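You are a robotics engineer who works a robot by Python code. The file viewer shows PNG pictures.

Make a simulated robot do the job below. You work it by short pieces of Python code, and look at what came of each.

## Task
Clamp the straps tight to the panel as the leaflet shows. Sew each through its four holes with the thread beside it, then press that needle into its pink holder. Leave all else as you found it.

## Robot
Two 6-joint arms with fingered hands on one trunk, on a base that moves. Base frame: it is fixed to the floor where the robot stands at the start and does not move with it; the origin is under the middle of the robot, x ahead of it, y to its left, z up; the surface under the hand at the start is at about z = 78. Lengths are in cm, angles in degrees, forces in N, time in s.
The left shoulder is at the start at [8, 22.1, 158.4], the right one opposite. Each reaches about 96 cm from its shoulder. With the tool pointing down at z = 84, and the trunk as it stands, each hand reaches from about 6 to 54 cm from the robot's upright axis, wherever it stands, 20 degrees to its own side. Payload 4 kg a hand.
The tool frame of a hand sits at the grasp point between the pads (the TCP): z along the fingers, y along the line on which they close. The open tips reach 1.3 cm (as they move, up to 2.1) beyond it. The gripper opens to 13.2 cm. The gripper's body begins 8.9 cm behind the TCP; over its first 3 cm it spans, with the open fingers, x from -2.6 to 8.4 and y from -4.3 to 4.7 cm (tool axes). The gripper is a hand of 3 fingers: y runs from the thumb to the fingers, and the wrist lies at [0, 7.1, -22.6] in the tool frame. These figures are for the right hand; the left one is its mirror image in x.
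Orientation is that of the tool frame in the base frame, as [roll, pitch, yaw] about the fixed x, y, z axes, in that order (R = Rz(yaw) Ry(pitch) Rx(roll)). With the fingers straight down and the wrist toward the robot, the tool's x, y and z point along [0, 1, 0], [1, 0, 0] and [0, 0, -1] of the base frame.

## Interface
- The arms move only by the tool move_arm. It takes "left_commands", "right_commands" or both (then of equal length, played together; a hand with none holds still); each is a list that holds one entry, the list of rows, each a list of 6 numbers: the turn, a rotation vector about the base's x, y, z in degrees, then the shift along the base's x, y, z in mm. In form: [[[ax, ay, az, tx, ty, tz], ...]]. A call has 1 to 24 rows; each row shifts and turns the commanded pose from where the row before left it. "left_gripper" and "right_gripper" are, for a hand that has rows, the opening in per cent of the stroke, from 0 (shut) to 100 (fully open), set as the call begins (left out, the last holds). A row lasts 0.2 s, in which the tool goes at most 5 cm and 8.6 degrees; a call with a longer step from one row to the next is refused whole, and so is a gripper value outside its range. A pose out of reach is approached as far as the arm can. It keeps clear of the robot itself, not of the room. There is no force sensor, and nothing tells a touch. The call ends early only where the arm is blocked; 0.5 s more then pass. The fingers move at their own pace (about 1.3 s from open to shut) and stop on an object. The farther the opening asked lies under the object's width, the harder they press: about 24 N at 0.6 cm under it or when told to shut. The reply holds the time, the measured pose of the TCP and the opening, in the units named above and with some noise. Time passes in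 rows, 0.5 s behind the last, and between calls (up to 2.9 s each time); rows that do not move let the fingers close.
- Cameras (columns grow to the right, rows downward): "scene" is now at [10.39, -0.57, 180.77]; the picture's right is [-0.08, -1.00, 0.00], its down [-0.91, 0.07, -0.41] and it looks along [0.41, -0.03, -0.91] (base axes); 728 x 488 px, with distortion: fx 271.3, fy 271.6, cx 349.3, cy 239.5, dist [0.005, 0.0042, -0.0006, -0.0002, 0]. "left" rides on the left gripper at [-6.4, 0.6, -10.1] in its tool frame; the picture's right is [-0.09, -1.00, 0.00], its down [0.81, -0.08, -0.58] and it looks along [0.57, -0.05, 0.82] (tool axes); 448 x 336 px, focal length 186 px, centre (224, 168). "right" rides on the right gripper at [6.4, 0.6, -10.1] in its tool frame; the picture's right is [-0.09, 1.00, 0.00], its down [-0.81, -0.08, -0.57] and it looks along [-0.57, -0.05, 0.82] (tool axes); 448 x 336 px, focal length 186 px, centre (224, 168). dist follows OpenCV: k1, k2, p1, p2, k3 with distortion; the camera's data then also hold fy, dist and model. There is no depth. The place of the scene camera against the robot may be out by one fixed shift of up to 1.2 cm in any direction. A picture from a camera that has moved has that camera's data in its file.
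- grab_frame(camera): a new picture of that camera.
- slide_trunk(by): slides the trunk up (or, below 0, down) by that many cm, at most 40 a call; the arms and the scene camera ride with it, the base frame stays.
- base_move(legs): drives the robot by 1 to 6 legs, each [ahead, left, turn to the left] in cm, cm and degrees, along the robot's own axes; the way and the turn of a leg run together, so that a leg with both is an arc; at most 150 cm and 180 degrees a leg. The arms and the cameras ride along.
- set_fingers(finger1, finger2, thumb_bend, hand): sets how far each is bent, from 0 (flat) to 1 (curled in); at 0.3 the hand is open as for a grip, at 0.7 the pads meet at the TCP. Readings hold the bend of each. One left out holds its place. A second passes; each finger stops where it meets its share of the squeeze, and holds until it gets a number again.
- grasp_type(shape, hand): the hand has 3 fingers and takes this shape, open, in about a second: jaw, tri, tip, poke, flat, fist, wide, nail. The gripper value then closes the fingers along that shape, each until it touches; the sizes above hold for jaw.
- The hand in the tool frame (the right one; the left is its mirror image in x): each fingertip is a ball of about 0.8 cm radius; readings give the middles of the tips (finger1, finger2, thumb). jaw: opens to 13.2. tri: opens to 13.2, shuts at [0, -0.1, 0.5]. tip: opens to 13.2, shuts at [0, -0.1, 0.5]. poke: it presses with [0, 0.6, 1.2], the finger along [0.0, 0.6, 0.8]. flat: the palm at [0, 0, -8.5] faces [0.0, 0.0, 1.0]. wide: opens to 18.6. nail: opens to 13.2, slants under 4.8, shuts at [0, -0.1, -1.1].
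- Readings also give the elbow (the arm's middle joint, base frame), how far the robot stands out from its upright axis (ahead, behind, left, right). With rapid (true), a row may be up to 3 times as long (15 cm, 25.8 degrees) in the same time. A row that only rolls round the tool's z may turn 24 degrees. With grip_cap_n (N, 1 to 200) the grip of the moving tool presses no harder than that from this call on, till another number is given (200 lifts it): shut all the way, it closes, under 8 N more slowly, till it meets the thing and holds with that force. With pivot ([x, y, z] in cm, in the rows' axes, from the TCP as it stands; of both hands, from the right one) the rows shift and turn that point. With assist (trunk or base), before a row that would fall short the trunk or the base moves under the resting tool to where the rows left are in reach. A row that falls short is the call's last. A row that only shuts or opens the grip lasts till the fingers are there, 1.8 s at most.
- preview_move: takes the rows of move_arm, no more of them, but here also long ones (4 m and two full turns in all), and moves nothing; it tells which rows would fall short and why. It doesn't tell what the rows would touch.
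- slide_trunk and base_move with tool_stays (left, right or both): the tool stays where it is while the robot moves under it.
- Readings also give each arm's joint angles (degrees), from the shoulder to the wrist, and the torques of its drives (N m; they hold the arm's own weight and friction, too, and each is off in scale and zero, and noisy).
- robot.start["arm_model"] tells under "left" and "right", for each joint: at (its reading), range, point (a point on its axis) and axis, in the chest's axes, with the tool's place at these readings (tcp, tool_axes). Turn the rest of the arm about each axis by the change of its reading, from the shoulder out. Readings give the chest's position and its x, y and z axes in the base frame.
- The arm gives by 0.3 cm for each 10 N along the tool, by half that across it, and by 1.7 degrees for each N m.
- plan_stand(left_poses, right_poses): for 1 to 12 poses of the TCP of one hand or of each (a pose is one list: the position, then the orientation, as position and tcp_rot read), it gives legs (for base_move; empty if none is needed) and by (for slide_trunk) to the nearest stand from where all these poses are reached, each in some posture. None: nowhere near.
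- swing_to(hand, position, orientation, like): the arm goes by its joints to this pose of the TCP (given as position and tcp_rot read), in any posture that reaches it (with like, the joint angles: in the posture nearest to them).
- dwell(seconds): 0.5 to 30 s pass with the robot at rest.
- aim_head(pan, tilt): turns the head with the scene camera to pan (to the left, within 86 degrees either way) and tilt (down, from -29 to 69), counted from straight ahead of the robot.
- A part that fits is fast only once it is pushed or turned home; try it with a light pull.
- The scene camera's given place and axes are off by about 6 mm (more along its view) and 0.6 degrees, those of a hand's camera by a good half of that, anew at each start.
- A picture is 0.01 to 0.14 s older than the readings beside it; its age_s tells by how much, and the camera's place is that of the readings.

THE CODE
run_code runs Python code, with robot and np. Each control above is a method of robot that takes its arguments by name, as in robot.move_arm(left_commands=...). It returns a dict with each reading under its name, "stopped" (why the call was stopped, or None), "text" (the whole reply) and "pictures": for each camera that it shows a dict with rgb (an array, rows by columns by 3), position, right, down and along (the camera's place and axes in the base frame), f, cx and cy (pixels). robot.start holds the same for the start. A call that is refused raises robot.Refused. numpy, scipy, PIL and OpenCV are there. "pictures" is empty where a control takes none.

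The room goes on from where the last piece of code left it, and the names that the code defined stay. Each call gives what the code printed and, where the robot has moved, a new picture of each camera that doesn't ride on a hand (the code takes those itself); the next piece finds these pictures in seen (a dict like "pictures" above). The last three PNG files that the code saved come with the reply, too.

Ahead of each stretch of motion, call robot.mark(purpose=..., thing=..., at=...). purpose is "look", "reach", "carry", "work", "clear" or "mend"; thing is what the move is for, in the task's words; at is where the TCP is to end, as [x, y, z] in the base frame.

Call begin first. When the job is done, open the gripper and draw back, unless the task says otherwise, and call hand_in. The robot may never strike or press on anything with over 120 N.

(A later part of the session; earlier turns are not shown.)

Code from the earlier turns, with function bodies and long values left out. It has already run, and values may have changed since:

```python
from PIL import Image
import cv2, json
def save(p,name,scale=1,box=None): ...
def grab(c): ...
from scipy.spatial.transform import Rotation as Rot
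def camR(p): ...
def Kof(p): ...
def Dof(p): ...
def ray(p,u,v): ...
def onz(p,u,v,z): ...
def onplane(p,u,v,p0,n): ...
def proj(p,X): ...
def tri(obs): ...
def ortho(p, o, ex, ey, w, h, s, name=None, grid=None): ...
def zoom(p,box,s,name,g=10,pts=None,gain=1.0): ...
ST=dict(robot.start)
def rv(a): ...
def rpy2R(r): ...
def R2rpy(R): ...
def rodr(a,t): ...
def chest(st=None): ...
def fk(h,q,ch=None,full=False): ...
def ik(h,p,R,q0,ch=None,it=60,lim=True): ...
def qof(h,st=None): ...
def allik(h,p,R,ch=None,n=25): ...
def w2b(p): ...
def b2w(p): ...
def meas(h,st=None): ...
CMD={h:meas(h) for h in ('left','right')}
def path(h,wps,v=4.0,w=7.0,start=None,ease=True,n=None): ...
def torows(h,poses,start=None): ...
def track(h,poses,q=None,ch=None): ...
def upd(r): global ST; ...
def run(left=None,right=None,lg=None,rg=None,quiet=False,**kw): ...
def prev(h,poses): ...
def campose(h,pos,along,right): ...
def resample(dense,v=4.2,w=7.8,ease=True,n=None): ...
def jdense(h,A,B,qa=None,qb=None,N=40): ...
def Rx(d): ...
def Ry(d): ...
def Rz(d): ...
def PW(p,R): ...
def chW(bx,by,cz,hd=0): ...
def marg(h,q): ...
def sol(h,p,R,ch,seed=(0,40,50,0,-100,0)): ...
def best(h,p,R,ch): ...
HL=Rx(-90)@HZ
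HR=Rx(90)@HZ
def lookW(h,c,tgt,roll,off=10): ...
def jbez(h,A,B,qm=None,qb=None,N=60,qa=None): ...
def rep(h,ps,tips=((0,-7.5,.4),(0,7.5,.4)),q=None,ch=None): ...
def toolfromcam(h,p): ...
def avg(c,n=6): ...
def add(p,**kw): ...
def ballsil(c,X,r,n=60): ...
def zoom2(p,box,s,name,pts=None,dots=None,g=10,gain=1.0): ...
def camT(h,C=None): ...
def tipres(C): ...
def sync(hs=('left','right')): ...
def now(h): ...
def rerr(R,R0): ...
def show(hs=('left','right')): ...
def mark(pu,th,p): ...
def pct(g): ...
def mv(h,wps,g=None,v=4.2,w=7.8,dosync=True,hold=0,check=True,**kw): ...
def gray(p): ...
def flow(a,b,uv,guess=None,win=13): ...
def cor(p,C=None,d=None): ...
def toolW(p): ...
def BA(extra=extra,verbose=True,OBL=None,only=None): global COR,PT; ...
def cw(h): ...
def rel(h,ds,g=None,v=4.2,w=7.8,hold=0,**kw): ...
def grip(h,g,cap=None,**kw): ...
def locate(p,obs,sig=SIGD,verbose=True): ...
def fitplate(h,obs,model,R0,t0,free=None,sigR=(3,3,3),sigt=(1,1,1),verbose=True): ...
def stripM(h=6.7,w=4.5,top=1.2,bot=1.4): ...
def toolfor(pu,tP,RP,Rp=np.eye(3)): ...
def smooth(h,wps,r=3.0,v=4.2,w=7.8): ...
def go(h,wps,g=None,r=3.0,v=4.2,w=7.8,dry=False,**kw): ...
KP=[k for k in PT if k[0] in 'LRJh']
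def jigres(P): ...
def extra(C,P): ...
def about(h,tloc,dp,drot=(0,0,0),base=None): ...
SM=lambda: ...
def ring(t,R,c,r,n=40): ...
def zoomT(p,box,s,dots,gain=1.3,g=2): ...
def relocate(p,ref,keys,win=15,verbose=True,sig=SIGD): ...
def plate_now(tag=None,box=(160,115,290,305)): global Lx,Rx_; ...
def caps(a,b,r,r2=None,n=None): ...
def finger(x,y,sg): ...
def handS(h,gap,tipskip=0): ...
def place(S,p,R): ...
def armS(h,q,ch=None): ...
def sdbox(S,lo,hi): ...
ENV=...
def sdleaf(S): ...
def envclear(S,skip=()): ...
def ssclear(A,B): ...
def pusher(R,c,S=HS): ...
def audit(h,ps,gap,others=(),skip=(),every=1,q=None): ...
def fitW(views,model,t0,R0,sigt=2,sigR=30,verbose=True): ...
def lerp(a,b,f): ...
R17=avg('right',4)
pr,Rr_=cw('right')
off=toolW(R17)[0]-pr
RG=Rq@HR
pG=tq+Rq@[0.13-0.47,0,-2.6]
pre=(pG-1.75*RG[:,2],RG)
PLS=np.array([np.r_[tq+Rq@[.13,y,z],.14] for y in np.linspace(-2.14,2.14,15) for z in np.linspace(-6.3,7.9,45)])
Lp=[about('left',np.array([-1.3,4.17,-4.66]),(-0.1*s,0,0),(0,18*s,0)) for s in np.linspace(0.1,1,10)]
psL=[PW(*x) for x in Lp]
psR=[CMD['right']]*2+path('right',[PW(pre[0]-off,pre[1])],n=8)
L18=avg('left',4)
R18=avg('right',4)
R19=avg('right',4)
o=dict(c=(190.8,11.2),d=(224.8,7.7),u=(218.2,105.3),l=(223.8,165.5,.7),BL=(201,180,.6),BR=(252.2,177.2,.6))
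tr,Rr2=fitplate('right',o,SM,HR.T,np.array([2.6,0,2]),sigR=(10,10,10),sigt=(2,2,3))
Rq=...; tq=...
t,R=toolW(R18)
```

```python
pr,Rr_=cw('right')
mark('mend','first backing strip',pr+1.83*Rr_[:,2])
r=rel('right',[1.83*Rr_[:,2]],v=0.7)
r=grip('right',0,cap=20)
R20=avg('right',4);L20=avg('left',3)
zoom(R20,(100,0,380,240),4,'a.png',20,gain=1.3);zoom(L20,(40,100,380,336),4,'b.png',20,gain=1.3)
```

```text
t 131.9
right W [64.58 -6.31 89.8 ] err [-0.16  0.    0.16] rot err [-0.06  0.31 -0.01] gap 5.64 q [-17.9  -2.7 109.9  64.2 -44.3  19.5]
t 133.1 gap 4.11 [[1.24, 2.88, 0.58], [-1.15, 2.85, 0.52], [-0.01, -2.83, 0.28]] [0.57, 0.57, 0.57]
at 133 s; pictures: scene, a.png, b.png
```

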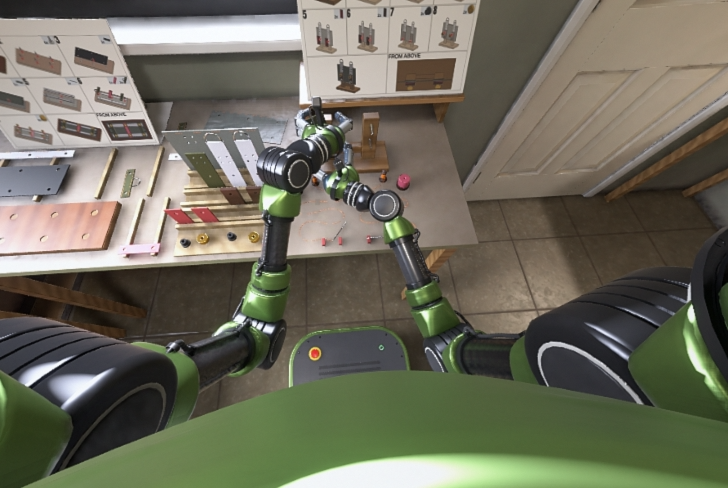

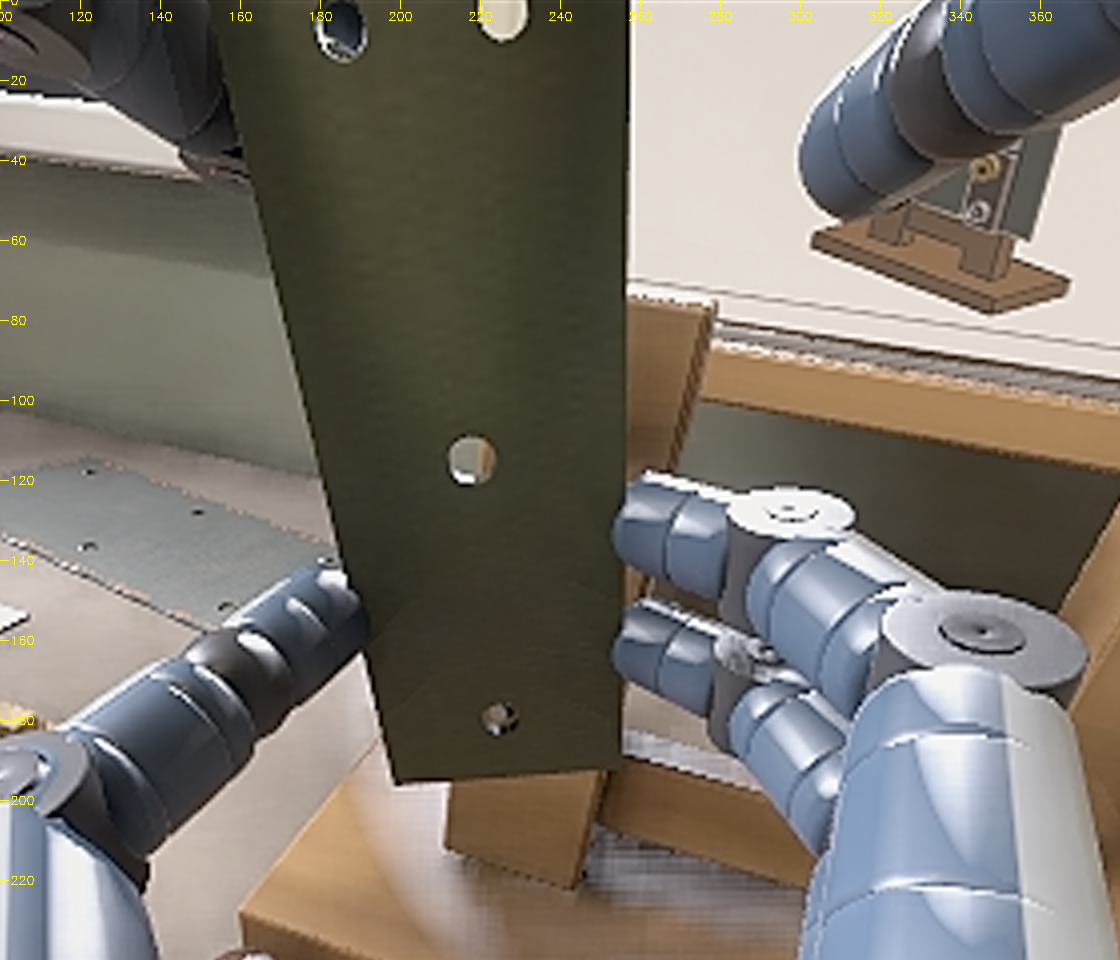

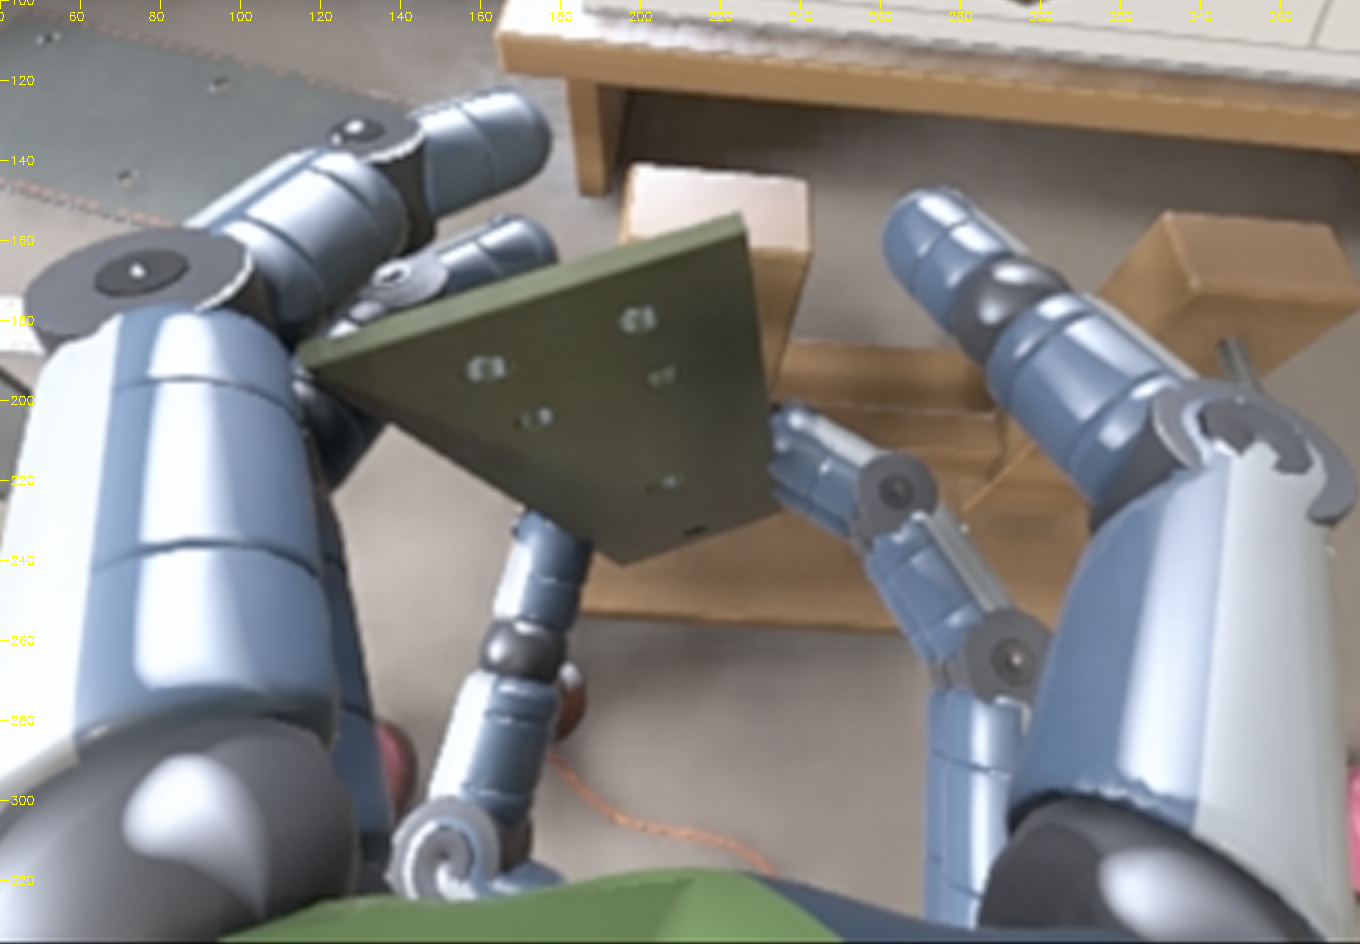

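```python
o=dict(c=(185.2,7.2,.6),u=(217.9,115.1),l=(225,179.7,.6),BL=(198.6,196,.5),BR=(255.6,192.2,.5),d=(225.6,2.3,1.5))
tP,RP=fitplate('right',o,SM,HR.T,np.array([2.6,0,.3]),sigR=(3,3,2),sigt=(2,2,3))
locate(R20,{'JFL':(159.6,228.3),'LpBR':(279.5,75.3)})
t,R=toolW(R20);off=t-cw('right')[0];offR=rerr(R,cw('right')[1]);print(off,offR,'u',t+R@tP,'l',t+R@(tP+RP@[0,0,-5]))
PL=(PT['LuT']+PT['LuB'])/2;PL[0]=65.42;PR=(PT['RuT']+PT['RuB'])/2;PR[0]=65.39;print(PL,PR)
TH=0.27
p,R=toolfor(PL+[-TH-0.45,0,0],tP,RP);tgt=(p-off,rv(-np.radians(offR))@R);print(tgt[0])
pl,Rl_=cw('left')
psL=smooth('left',[(pl+[-0.1,0.5,0.4],Rl_),(pl+[-0.8,0.8,7],Rl_),((57,6,104),Ry(8)@HL),((52.5,23,99),HL),((55.5,24.55,91.3),HL)],r=2.5,v=3.2)
pr,Rr_=cw('right')
psR=[CMD['right']]*5+path('right',[PW(pr+[-0.35,0,0.05],Rr_),PW(*tgt)],v=0.4,w=3)
print(len(psL),len(psR))
audit('left',psL,5.5,[place(handS('right',4.1),pr,Rr_),place(handS('right',4.1),*tgt),PLS])
```

```text
t [2.56 0.02 0.18] rot [-0.    0.52  0.02] free [] sd [0.02 0.02 0.05 0.18 0.57 0.91] 
res {'c': [0.1, 0.0], 'u': [-0.1, -0.0], 'l': [0.3, 0.6], 'BL': [-0.1, -0.2], 'BR': [0.0, -0.2], 'd': [-0.3, -0.1]}
locate [ 0.05 -0.17 -0.06 -0.08 -0.02 -0.05] res px [0.5 0.1 0.  0.1]
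[-0.12 -0.16  0.13] [-0.15  0.29 -0.05] u [64.5  -5.99 92.28] l [65.03 -6.86 87.38]
[65.42 -6.71 92.51] [ 65.39 -18.72  92.5 ]
[64.67 -6.54 89.82]
16 15
[66.9 -6.1 98.3] [-19.   9. 125.  26. -63.  84.] 0.0 env 3.0 postL [2.3, 1.6, 0.9]
[ 66.6  -6.  101.4] [-19.  12. 127.  25. -68.  86.] 0.0 env 5.8 postL [5.2, 4.5, 1.4]
[ 65.4  -4.6 103.8] [-18.  13. 132.  25. -71.  87.] 0.0 env 8.7 postL [7.3, 6.4, 2.9]
[ 63.4  -2.2 103.9] [-14.   8. 136.  29. -70.  83.] 0.0 env 9.8 postL [7.9, 6.6, 2.6]
[ 61.5   0.3 104. ] [-11.   4. 140.  33. -69.  80.] 0.0 env 10.9 postL [7.7, 6.5, 3.4]
[ 59.5   2.8 104. ] [ -6.  -1. 143.  38. -68.  75.] 0.0 env 12.7 postL [8.3, 6.7, 4.7]
[ 57.6   5.4 103.9] [ -1.  -5. 146.  44. -67.  69.] 0.0 env 14.8 pinLu [9.7, 7.9, 7.0]
[ 56.4   8.2 103.4] [  6.  -9. 146.  52. -67.  62.] 0.0 env 16.6 pinLu [11.6, 9.6, 9.3]
[ 55.6  11.1 102.5] [ 13. -11. 146.  60. -69.  55.] 0.0 env 18.5 pinLu [13.8, 11.8, 11.8]
[ 54.9  14.1 101.6] [ 21. -13. 144.  68. -71.  48.] 0.0 env 20.1 table [16.2, 14.1, 14.4]
[ 54.1  17.  100.8] [ 28. -14. 142.  75. -75.  42.] 0.0 env 19.1 table [18.5, 15.8, 17.1]
[53.3 20.  99.9] [ 35. -14. 139.  81. -79.  37.] 0.0 env 18.1 table [20.5, 17.9, 20.0]
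[52.9 22.7 98.4] [ 40. -13. 135.  85. -82.  32.] 0.0 env 16.5 table [22.2, 19.7, 22.5]
[53.8 23.7 95.6] [ 40. -13. 129.  86. -82.  27.] 0.0 env 13.5 table [21.8, 19.7, 23.3]
[54.9 24.3 92.7] [ 40. -12. 124.  86. -81.  22.] 0.0 env 10.4 table [21.2, 19.6, 23.9]
[55.5 24.5 91.3] [ 40. -12. 121.  87. -81.  20.] 0.0 env 8.8 table [21.0, 19.7, 24.3]
at 133 s; pictures: none, as the robot has not moved
```

```python
ENV.update({'rack':((41,8.6,78),(69,34,78.6)),'rails':((48.2,8.6,78),(69,34,80.5)),'red':((49.3,22.4,78),(49.9,33,87.3)),'brown':((54.2,9.8,78),(55,20.3,87.3)),'straps':((60.2,9.9,78),(61.4,20.3,100.2)),'strip2':((60,22.1,78),(61,26.9,93.3)),'panel':((66.8,9.5,78),(67.6,33,94.4)),'nuts':((42.8,11.8,78),(46.5,32.3,80.4))})
mark('mend','first backing strip',tgt[0])
r=run(left=psL,right=psR,lg=pct(5.6))
R21=avg('right',6);L21=avg('left',4)
zoom2(R21,(150,60,300,240),6,'a.png',pts=[PT[k] for k in KP],gain=1.5);zoom2(L21,(120,60,380,260),4.5,'b.png',pts=[PT[k] for k in PT],gain=1.3)
```

```text
t 135.4
left W [ 57.02   7.25 103.43] err [  1.52 -17.3   12.13] rot err [-0.43  7.18 -0.02] gap 5.57 q [  3.8  -8.8 146.6  50.4 -65.8  63.5]
right W [64.26 -6.3  89.66] err [-0.41  0.23 -0.17] rot err [-8.82 -3.64 14.9 ] gap 4.08 q [-20.1  -3.7 110.5  62.3 -38.8  22.6]
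at 136 s; pictures: scene, a.png, b.png
```

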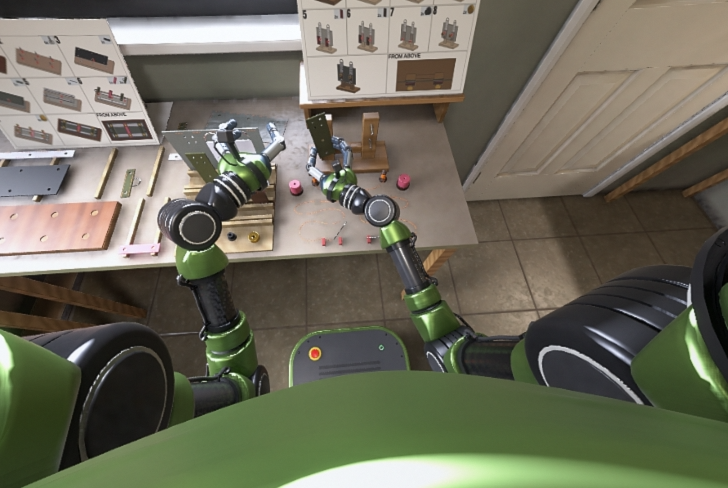

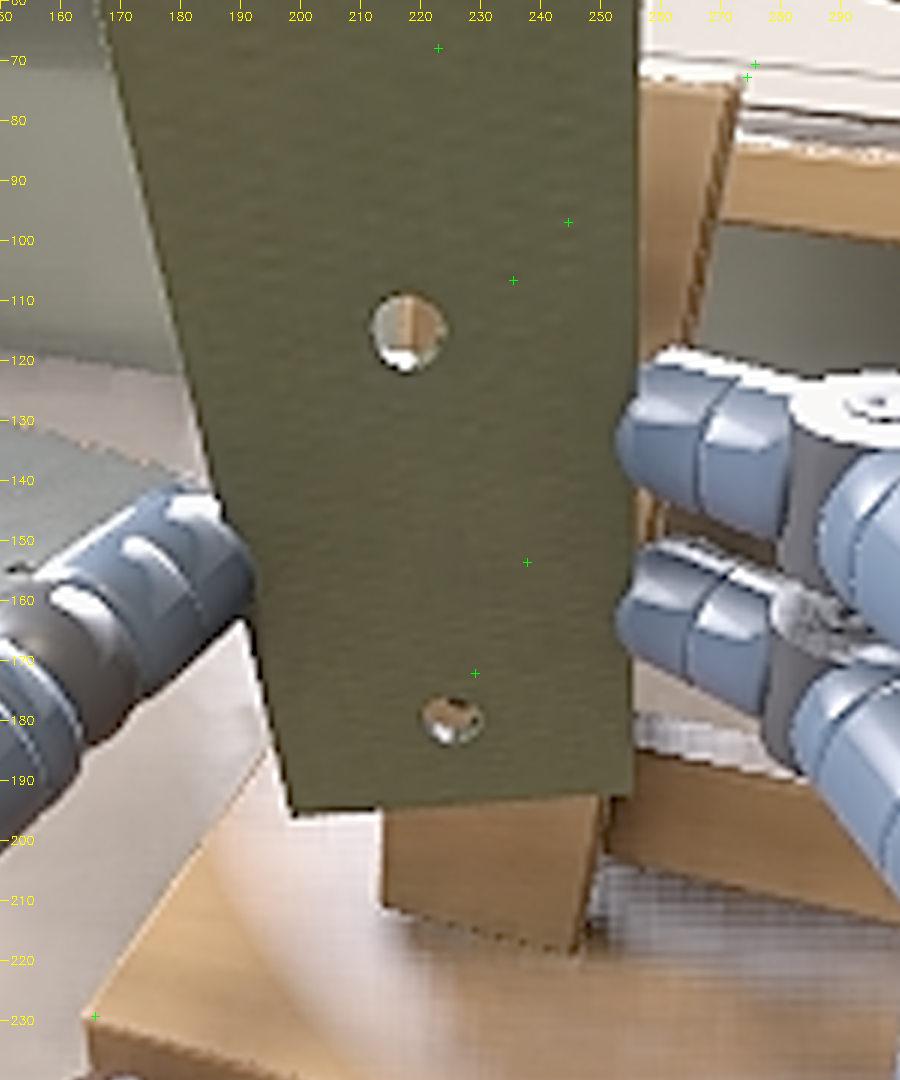

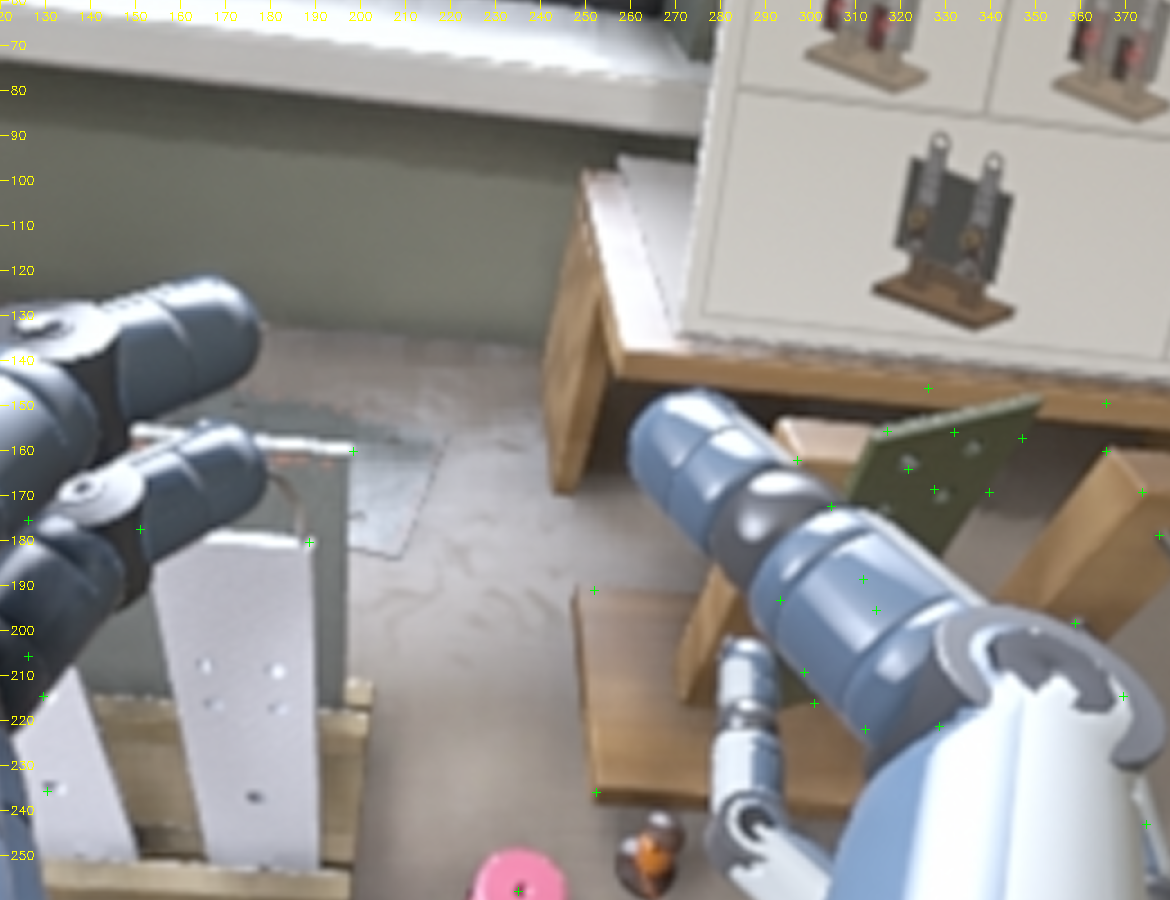

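```python
print([l for l in ST['text'].split('\n') if 'reach' in l or 'row' in l])
import re
def run(left=None,right=None,lg=None,rg=None,quiet=False,**kw):
    D={h:x for h,x in (('left',left),('right',right)) if x is not None}
    n=max(len(x) for x in D.values())
    for h in D:
        D[h]=list(D[h])+[D[h][-1]]*(n-len(D[h]))
        Q,E=track(h,D[h]);m=min(marg(h,q) for q in Q)
        assert E.max()<0.2 and (m>1.5 or kw.get('force')),(h,m,Q,E)
    kw.pop('force',None)
    nb=int(np.ceil(n/24));cs=int(np.ceil(n/nb))
    for i in range(0,n,cs):
        a=dict(kw)
        for h in D: a[h+'_commands']=[torows(h,D[h][i:i+cs])]
        if i==0:
            if lg is not None:a['left_gripper']=lg
            if rg is not None:a['right_gripper']=rg
        r=upd(robot.move_arm(**a))
        for h in D: CMD[h]=D[h][i:i+cs][-1]
        odd=[l for l in r['text'].split('\n') if not re.match(r'^(t|left_\w+|right_\w+|left_joint \w+|right_joint \w+|trunk travel.*|robot x.*|stands out|chest \w+|head pan.*):',l)]
        if r['stopped'] or any('reach' in l or 'block' in l or 'short' in l for l in odd):
            print('ENDED EARLY',r['stopped'],odd);sync(D.keys());show(D.keys());raise RuntimeError('ended early')
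        if odd: print(odd)
    if not quiet: print('t',r['t']);show(D.keys())
    return r
print(b2w(psR[7][0]),b2w(psL[7][0]))
sync(['left']);CMD['right']=psR[7];show()
psL=smooth('left',[((57.3,14,101),HL),((56.5,21,97.5),HL),((55.5,24.55,91.3),HL)],r=2.5,v=3.0)
psR=path('right',[PW(*tgt)],v=0.4,w=3)
audit('left',psL,5.5)
r=run(left=psL,right=psR,force=True)
R21=avg('right',6);L21=avg('left',4)
zoom2(R21,(150,60,300,240),6,'a.png',pts=[PT[k] for k in KP],gain=1.5);zoom2(L21,(120,60,380,260),4.5,'b.png',pts=[PT[k] for k in PT],gain=1.3)
```

```text
['left hand out of reach, approached as far as the arm can: row 8 (row 8: joint 3 at its end (1 is at the shoulder); short by 1.1 cm and 0.0 degrees)']
[64.44 -6.35 89.71] [ 56.42   8.2  103.35]
left W [ 56.99   7.23 103.43] err [0. 0. 0.] rot err [0. 0. 0.] gap 5.57 q [  3.8  -8.8 146.6  50.4 -65.8  63.5]
right W [64.23 -6.3  89.67] err [-0.21  0.05 -0.04] rot err [0.02 0.08 0.26] gap 4.08 q [-20.1  -3.7 110.5  62.3 -38.8  22.6]
[ 57.    8.5 103. ] [  6.  -9. 145.  54. -65.  60.] 0.0 env 2.4 straps []
[ 57.2  11.1 102. ] [ 12. -11. 142.  62. -65.  51.] 0.0 env 1.9 straps []
[ 57.2  13.7 101. ] [ 18. -11. 139.  69. -66.  43.] 0.0 env 1.7 straps []
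[57.  16.2 99.9] [ 23. -12. 136.  74. -69.  38.] 0.0 env 1.9 straps []
[56.8 18.7 98.7] [ 28. -11. 134.  78. -72.  34.] 0.0 env 2.2 straps []
[56.4 20.9 97.1] [ 32. -11. 131.  81. -75.  31.] 0.0 env 2.5 straps []
[56.1 22.5 94.9] [ 35. -11. 127.  84. -78.  26.] 0.0 env 2.7 strip2 []
[55.7 23.9 92.5] [ 38. -12. 123.  86. -80.  22.] 0.0 env 2.8 red []
[55.5 24.5 91.3] [ 39. -12. 121.  87. -81.  20.] 0.0 env 1.6 red []
["left joints allow a turn about the tool's z of: [210.0, -100.0]", "right joints allow a turn about the tool's z of: [10.0, -300.0]"]
t 141.0
left W [55.65 24.71 91.37] err [0.15 0.16 0.07] rot err [ 0.05 -0.05 -0.04] gap 5.57 q [ 40.1 -12.1 121.5  87.2 -81.4  19.4]
right W [64.62 -6.55 89.86] err [-0.05 -0.01  0.03] rot err [ 0.07  0.06 -0.02] gap 4.07 q [-29.6  -3.3 110.1  31.9 -18.4  59.2]
at 141 s; pictures: scene, a.png, b.png
```

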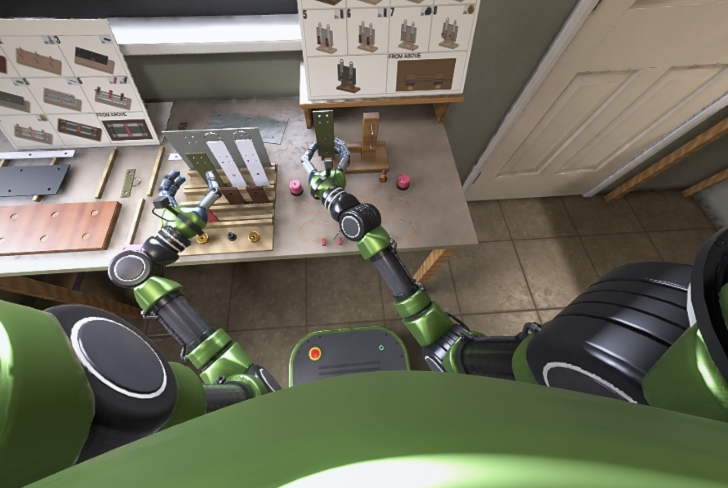

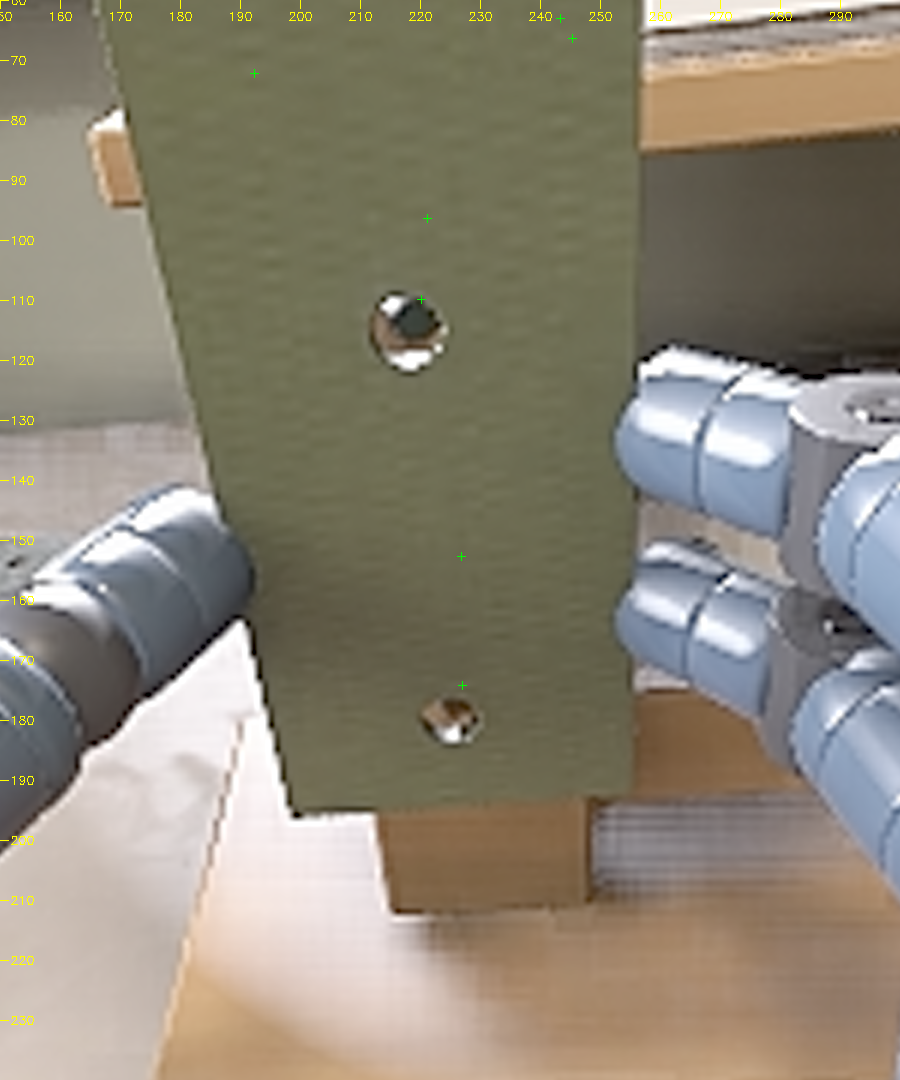

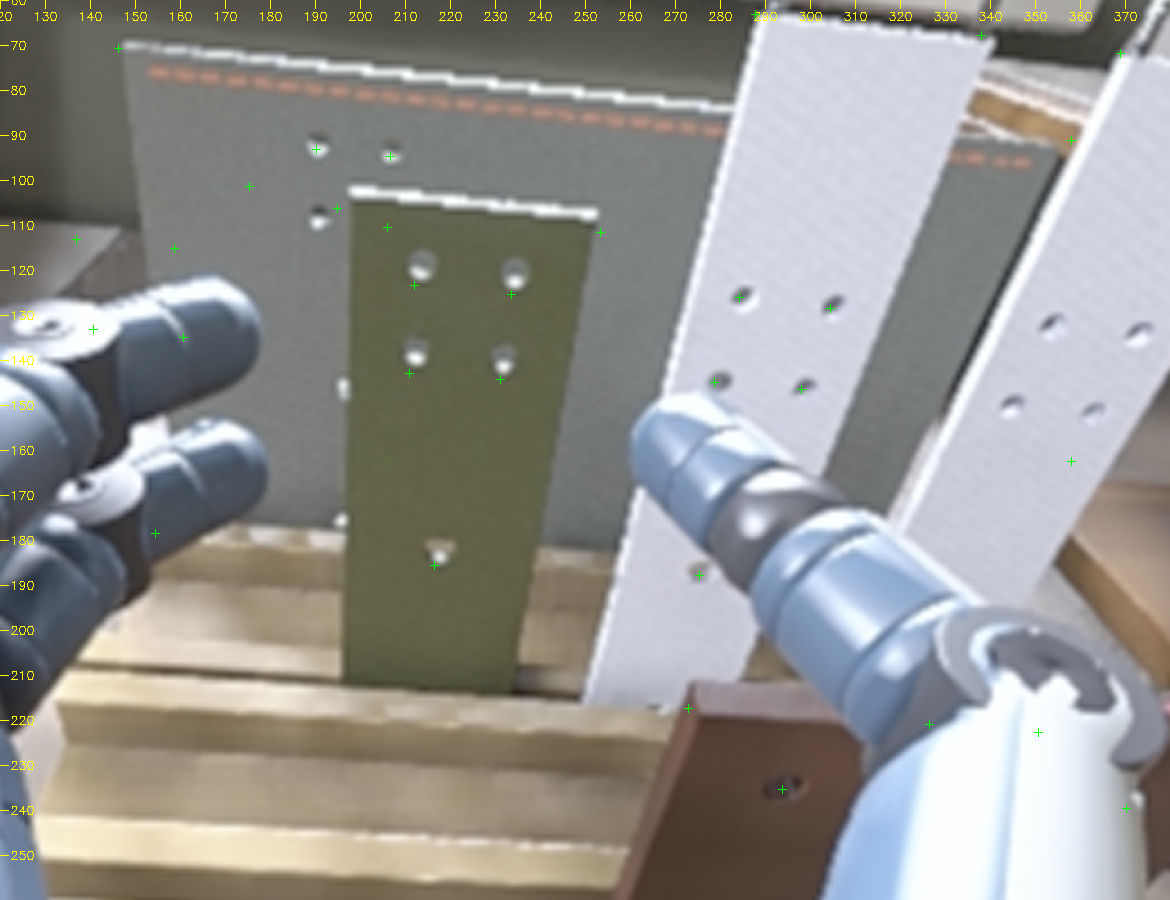

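```python
def overlay(p,box,s,curves,gain=1.4,g=2):
    im=zoom(p,box,s,None,g,gain=gain)
    for uv,col in curves:
        for q in uv: cv2.circle(im,(int(round((q[0]-box[0])*s)),int(round((q[1]-box[1])*s))),1,col,-1)
    return im
def holeview(p,tP,RP,gap,name='a.png',rh=.36,rp=.3,th=0.27,half=13,s=24,zs=(0,-5)):
    ct=camT(p['cam']);ims=[]
    for z in zs:
        c=proj(ct,tP+RP@[0,0,z]);box=(int(c[0])-half,int(c[1])-half,int(c[0])+half,int(c[1])+half)
        ims.append(overlay(p,box,s,[(proj(ct,ring(tP,RP,(0,0,z),rh)),(255,0,0)),(proj(ct,ring(tP,RP,(th+gap,0,z),rp)),(0,255,255))]))
    if name: Image.fromarray(np.hstack(ims)).save(name)
    return np.hstack(ims)
R21=avg('right',10)
holeview(R21,tP,RP,0.42)
zoom2(R21,(130,30,448,300),4,'b.png',pts=[PT[k] for k in KP],gain=1.3)
```

```text
at 144 s; pictures: a.png, b.png
```

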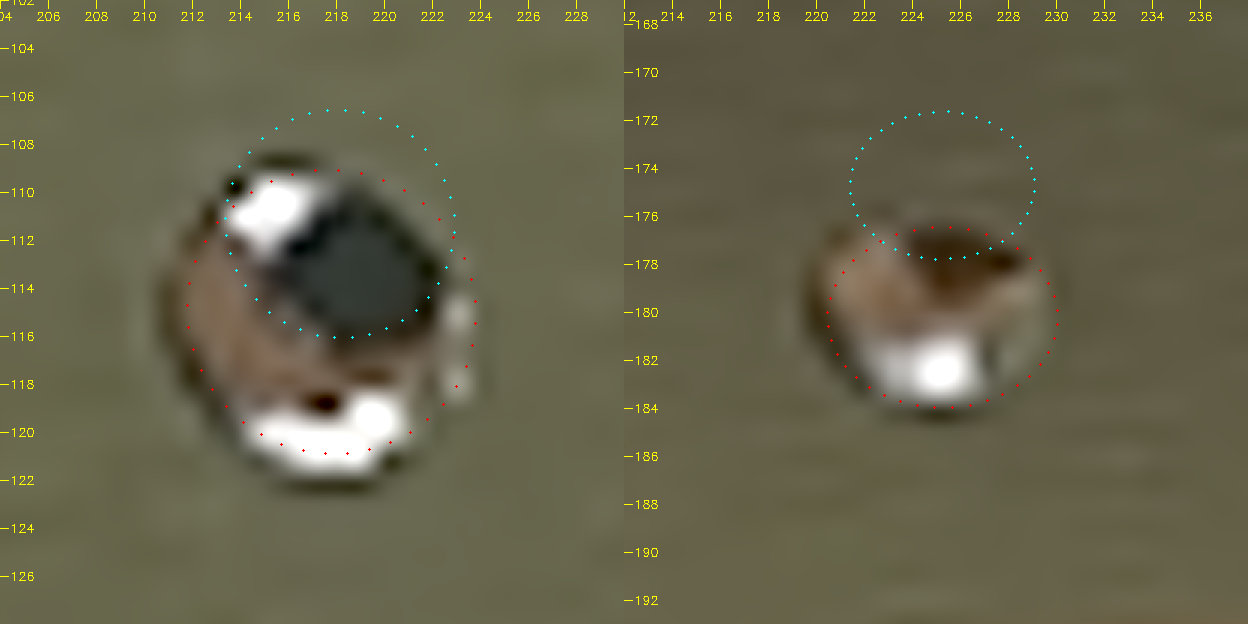

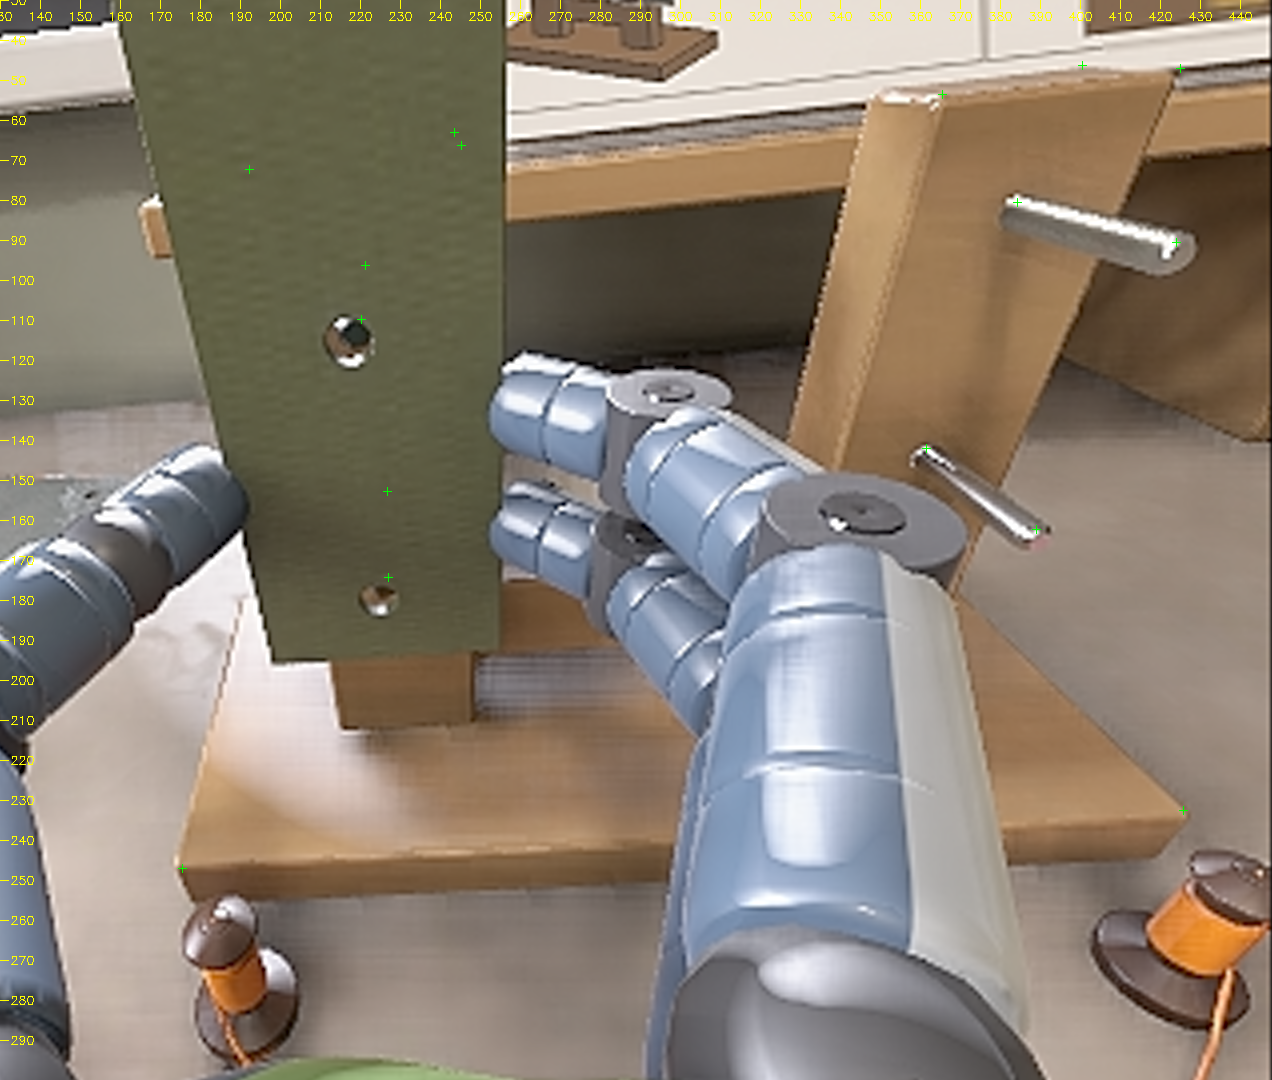

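```python
mark('carry','first backing strip',cw('right')[0]+[3.7,0,0])
p,R=cw('right');a=(p+[0.05,-0.045,-0.03],R);b=(a[0]+[1.3,0,0],R)
r=run(right=[PW(*a)]*2+path('right',[PW(*b)],start=PW(*a),n=6,ease=False))
R22=avg('right',6);print(ST['right_fingertips'])
zoom2(R22,(130,30,448,300),4,'b.png',gain=1.3)
holeview(R22,tP,RP,-1.05,half=20,s=16)
```

```text
["right joints allow a turn about the tool's z of: [10.0, -300.0]"]
t 146.2
right W [65.99 -6.62 89.82] err [-0.03 -0.04  0.02] rot err [ 0.15 -0.01  0.04] gap 4.1 q [-28.5  -1.6 108.2  35.3 -18.8  56. ]
[[1.15, 2.76, 0.49], [-1.23, 2.79, 0.53], [-0.05, -2.95, 0.38]]
at 146 s; pictures: scene, b.png, a.png
```

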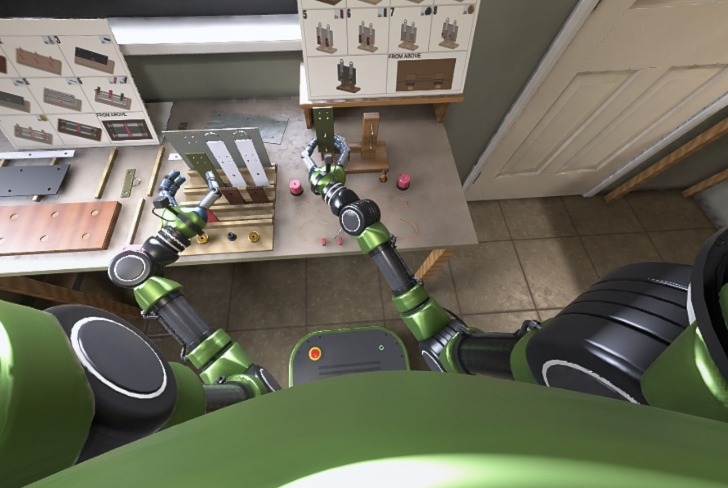

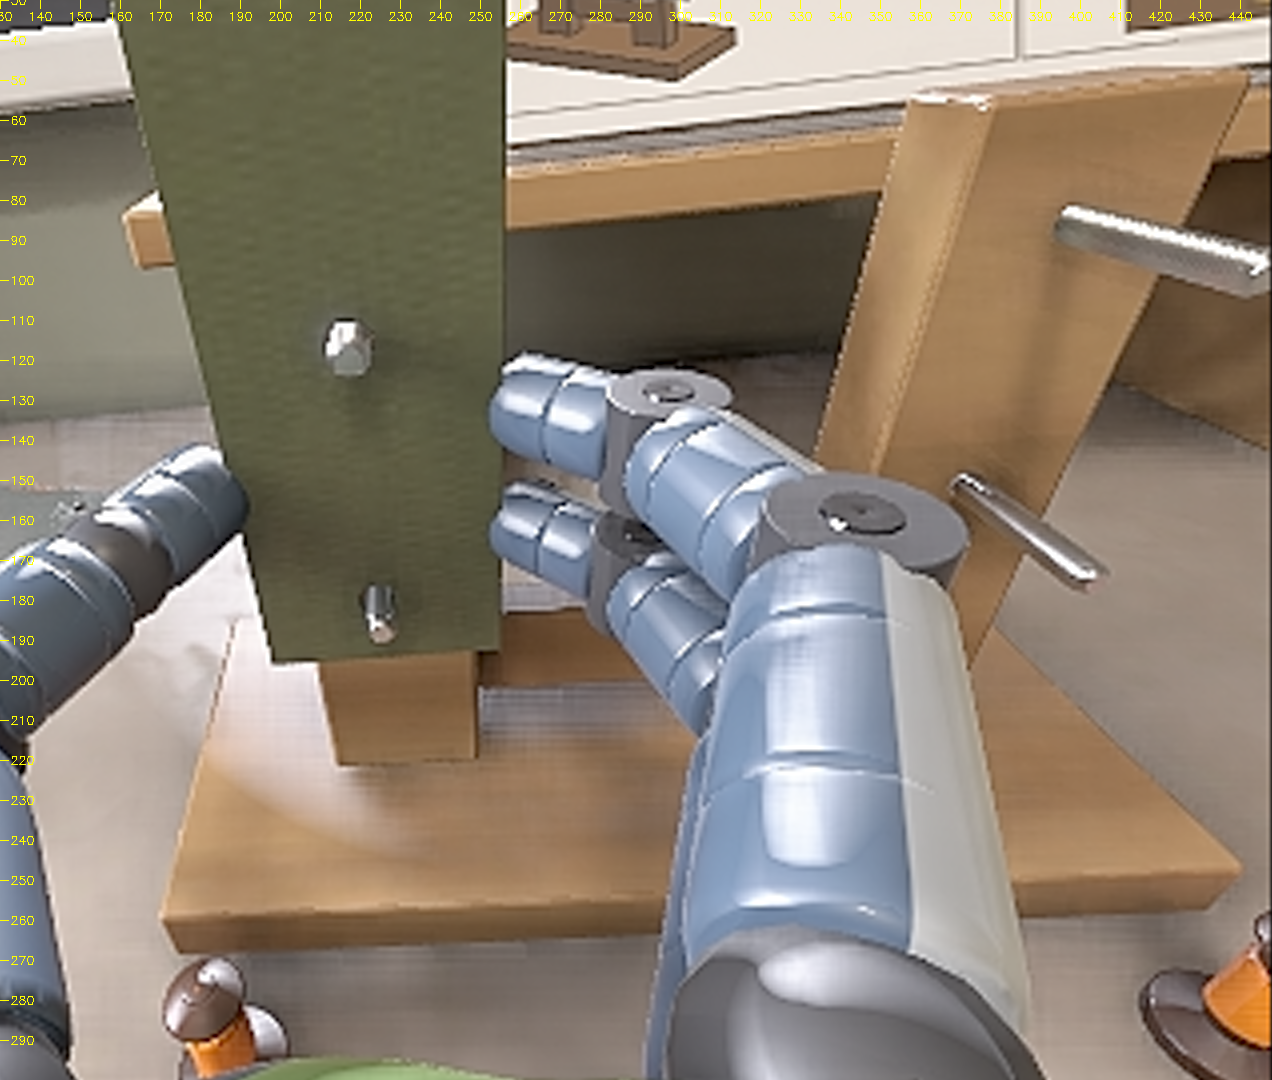

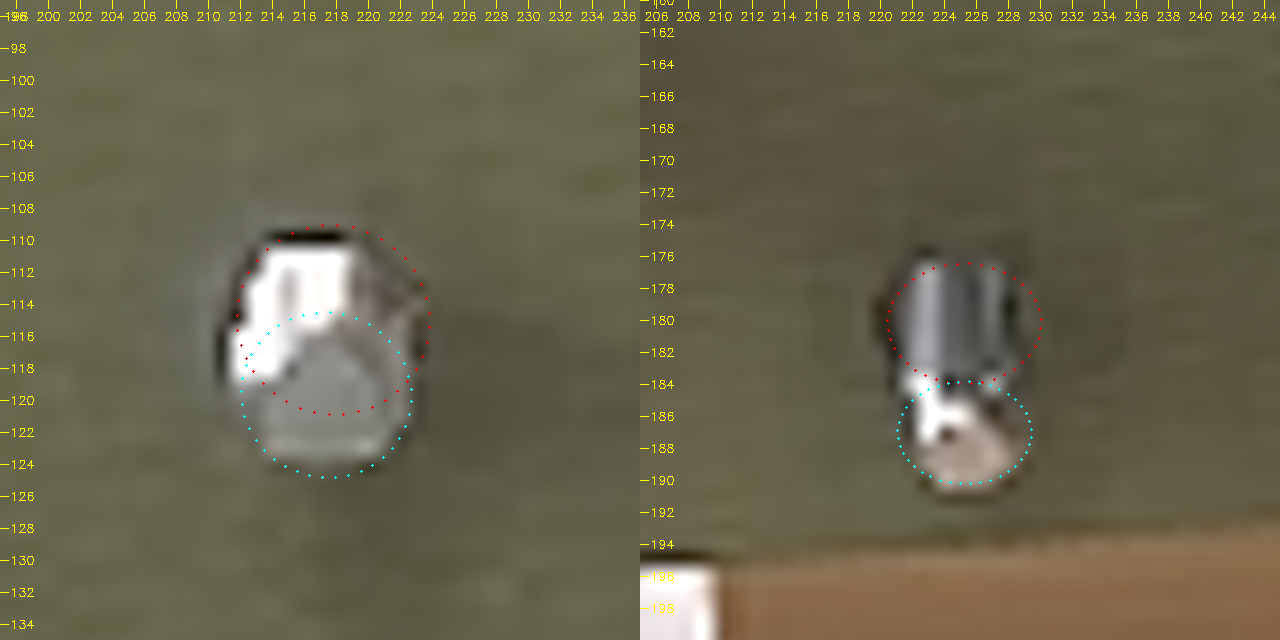

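```python
r=rel('right',[(2.32,0,0)],v=0.4)
R23=avg('right',4)
mark('clear','first backing strip',cw('right')[0]+[-5,0,0])
r=grip('right',5.8)
R24=avg('right',4)
Image.fromarray(np.hstack([zoom(p,(150,40,310,250),4.5,None,gain=1.3) for p in (R23,R24)])).save('a.png')
add(R21,RuT=(424.7,93),RuB=(383.3,83.3,.7),RlT=(388.7,163.7),RlB=(360.7,144,.7),JFL=(173.7,245.5),JFR=(427,233),RpFL=(365,55.5),RpFR=(423.5,48.3,.7),LuT=(218.8,112.3),JBL=(190.5,179.5))
add(R22,RlT=(402.7,174),RlB=(371,151,.7),RuB=(397.5,86.3,.7),JFL=(170.3,259),JFR=(440.5,247),RpFL=(377.3,56.3),RpFR=(442,48.3,.7),LuT=(217.4,119.3),LlT=(225.2,187.3),JBL=(188.3,185))
```

```text
["right joints allow a turn about the tool's z of: [10.0, -300.0]"]
t 150.8
right W [68.22 -6.72 89.85] err [-0.11 -0.14  0.06] rot err [ 0.01 -0.05  0.02] gap 4.1 q [-26.9   1.4 104.8  39.7 -19.5  51.7]
["right joints allow a turn about the tool's z of: [10.0, -300.0]"]
t 152.0 gap 5.73 [[1.27, 3.66, 0.51], [-1.21, 3.7, 0.56], [-0.06, -3.68, 0.45]] [0.53, 0.52, 0.52]
at 152 s; pictures: scene, a.png
```

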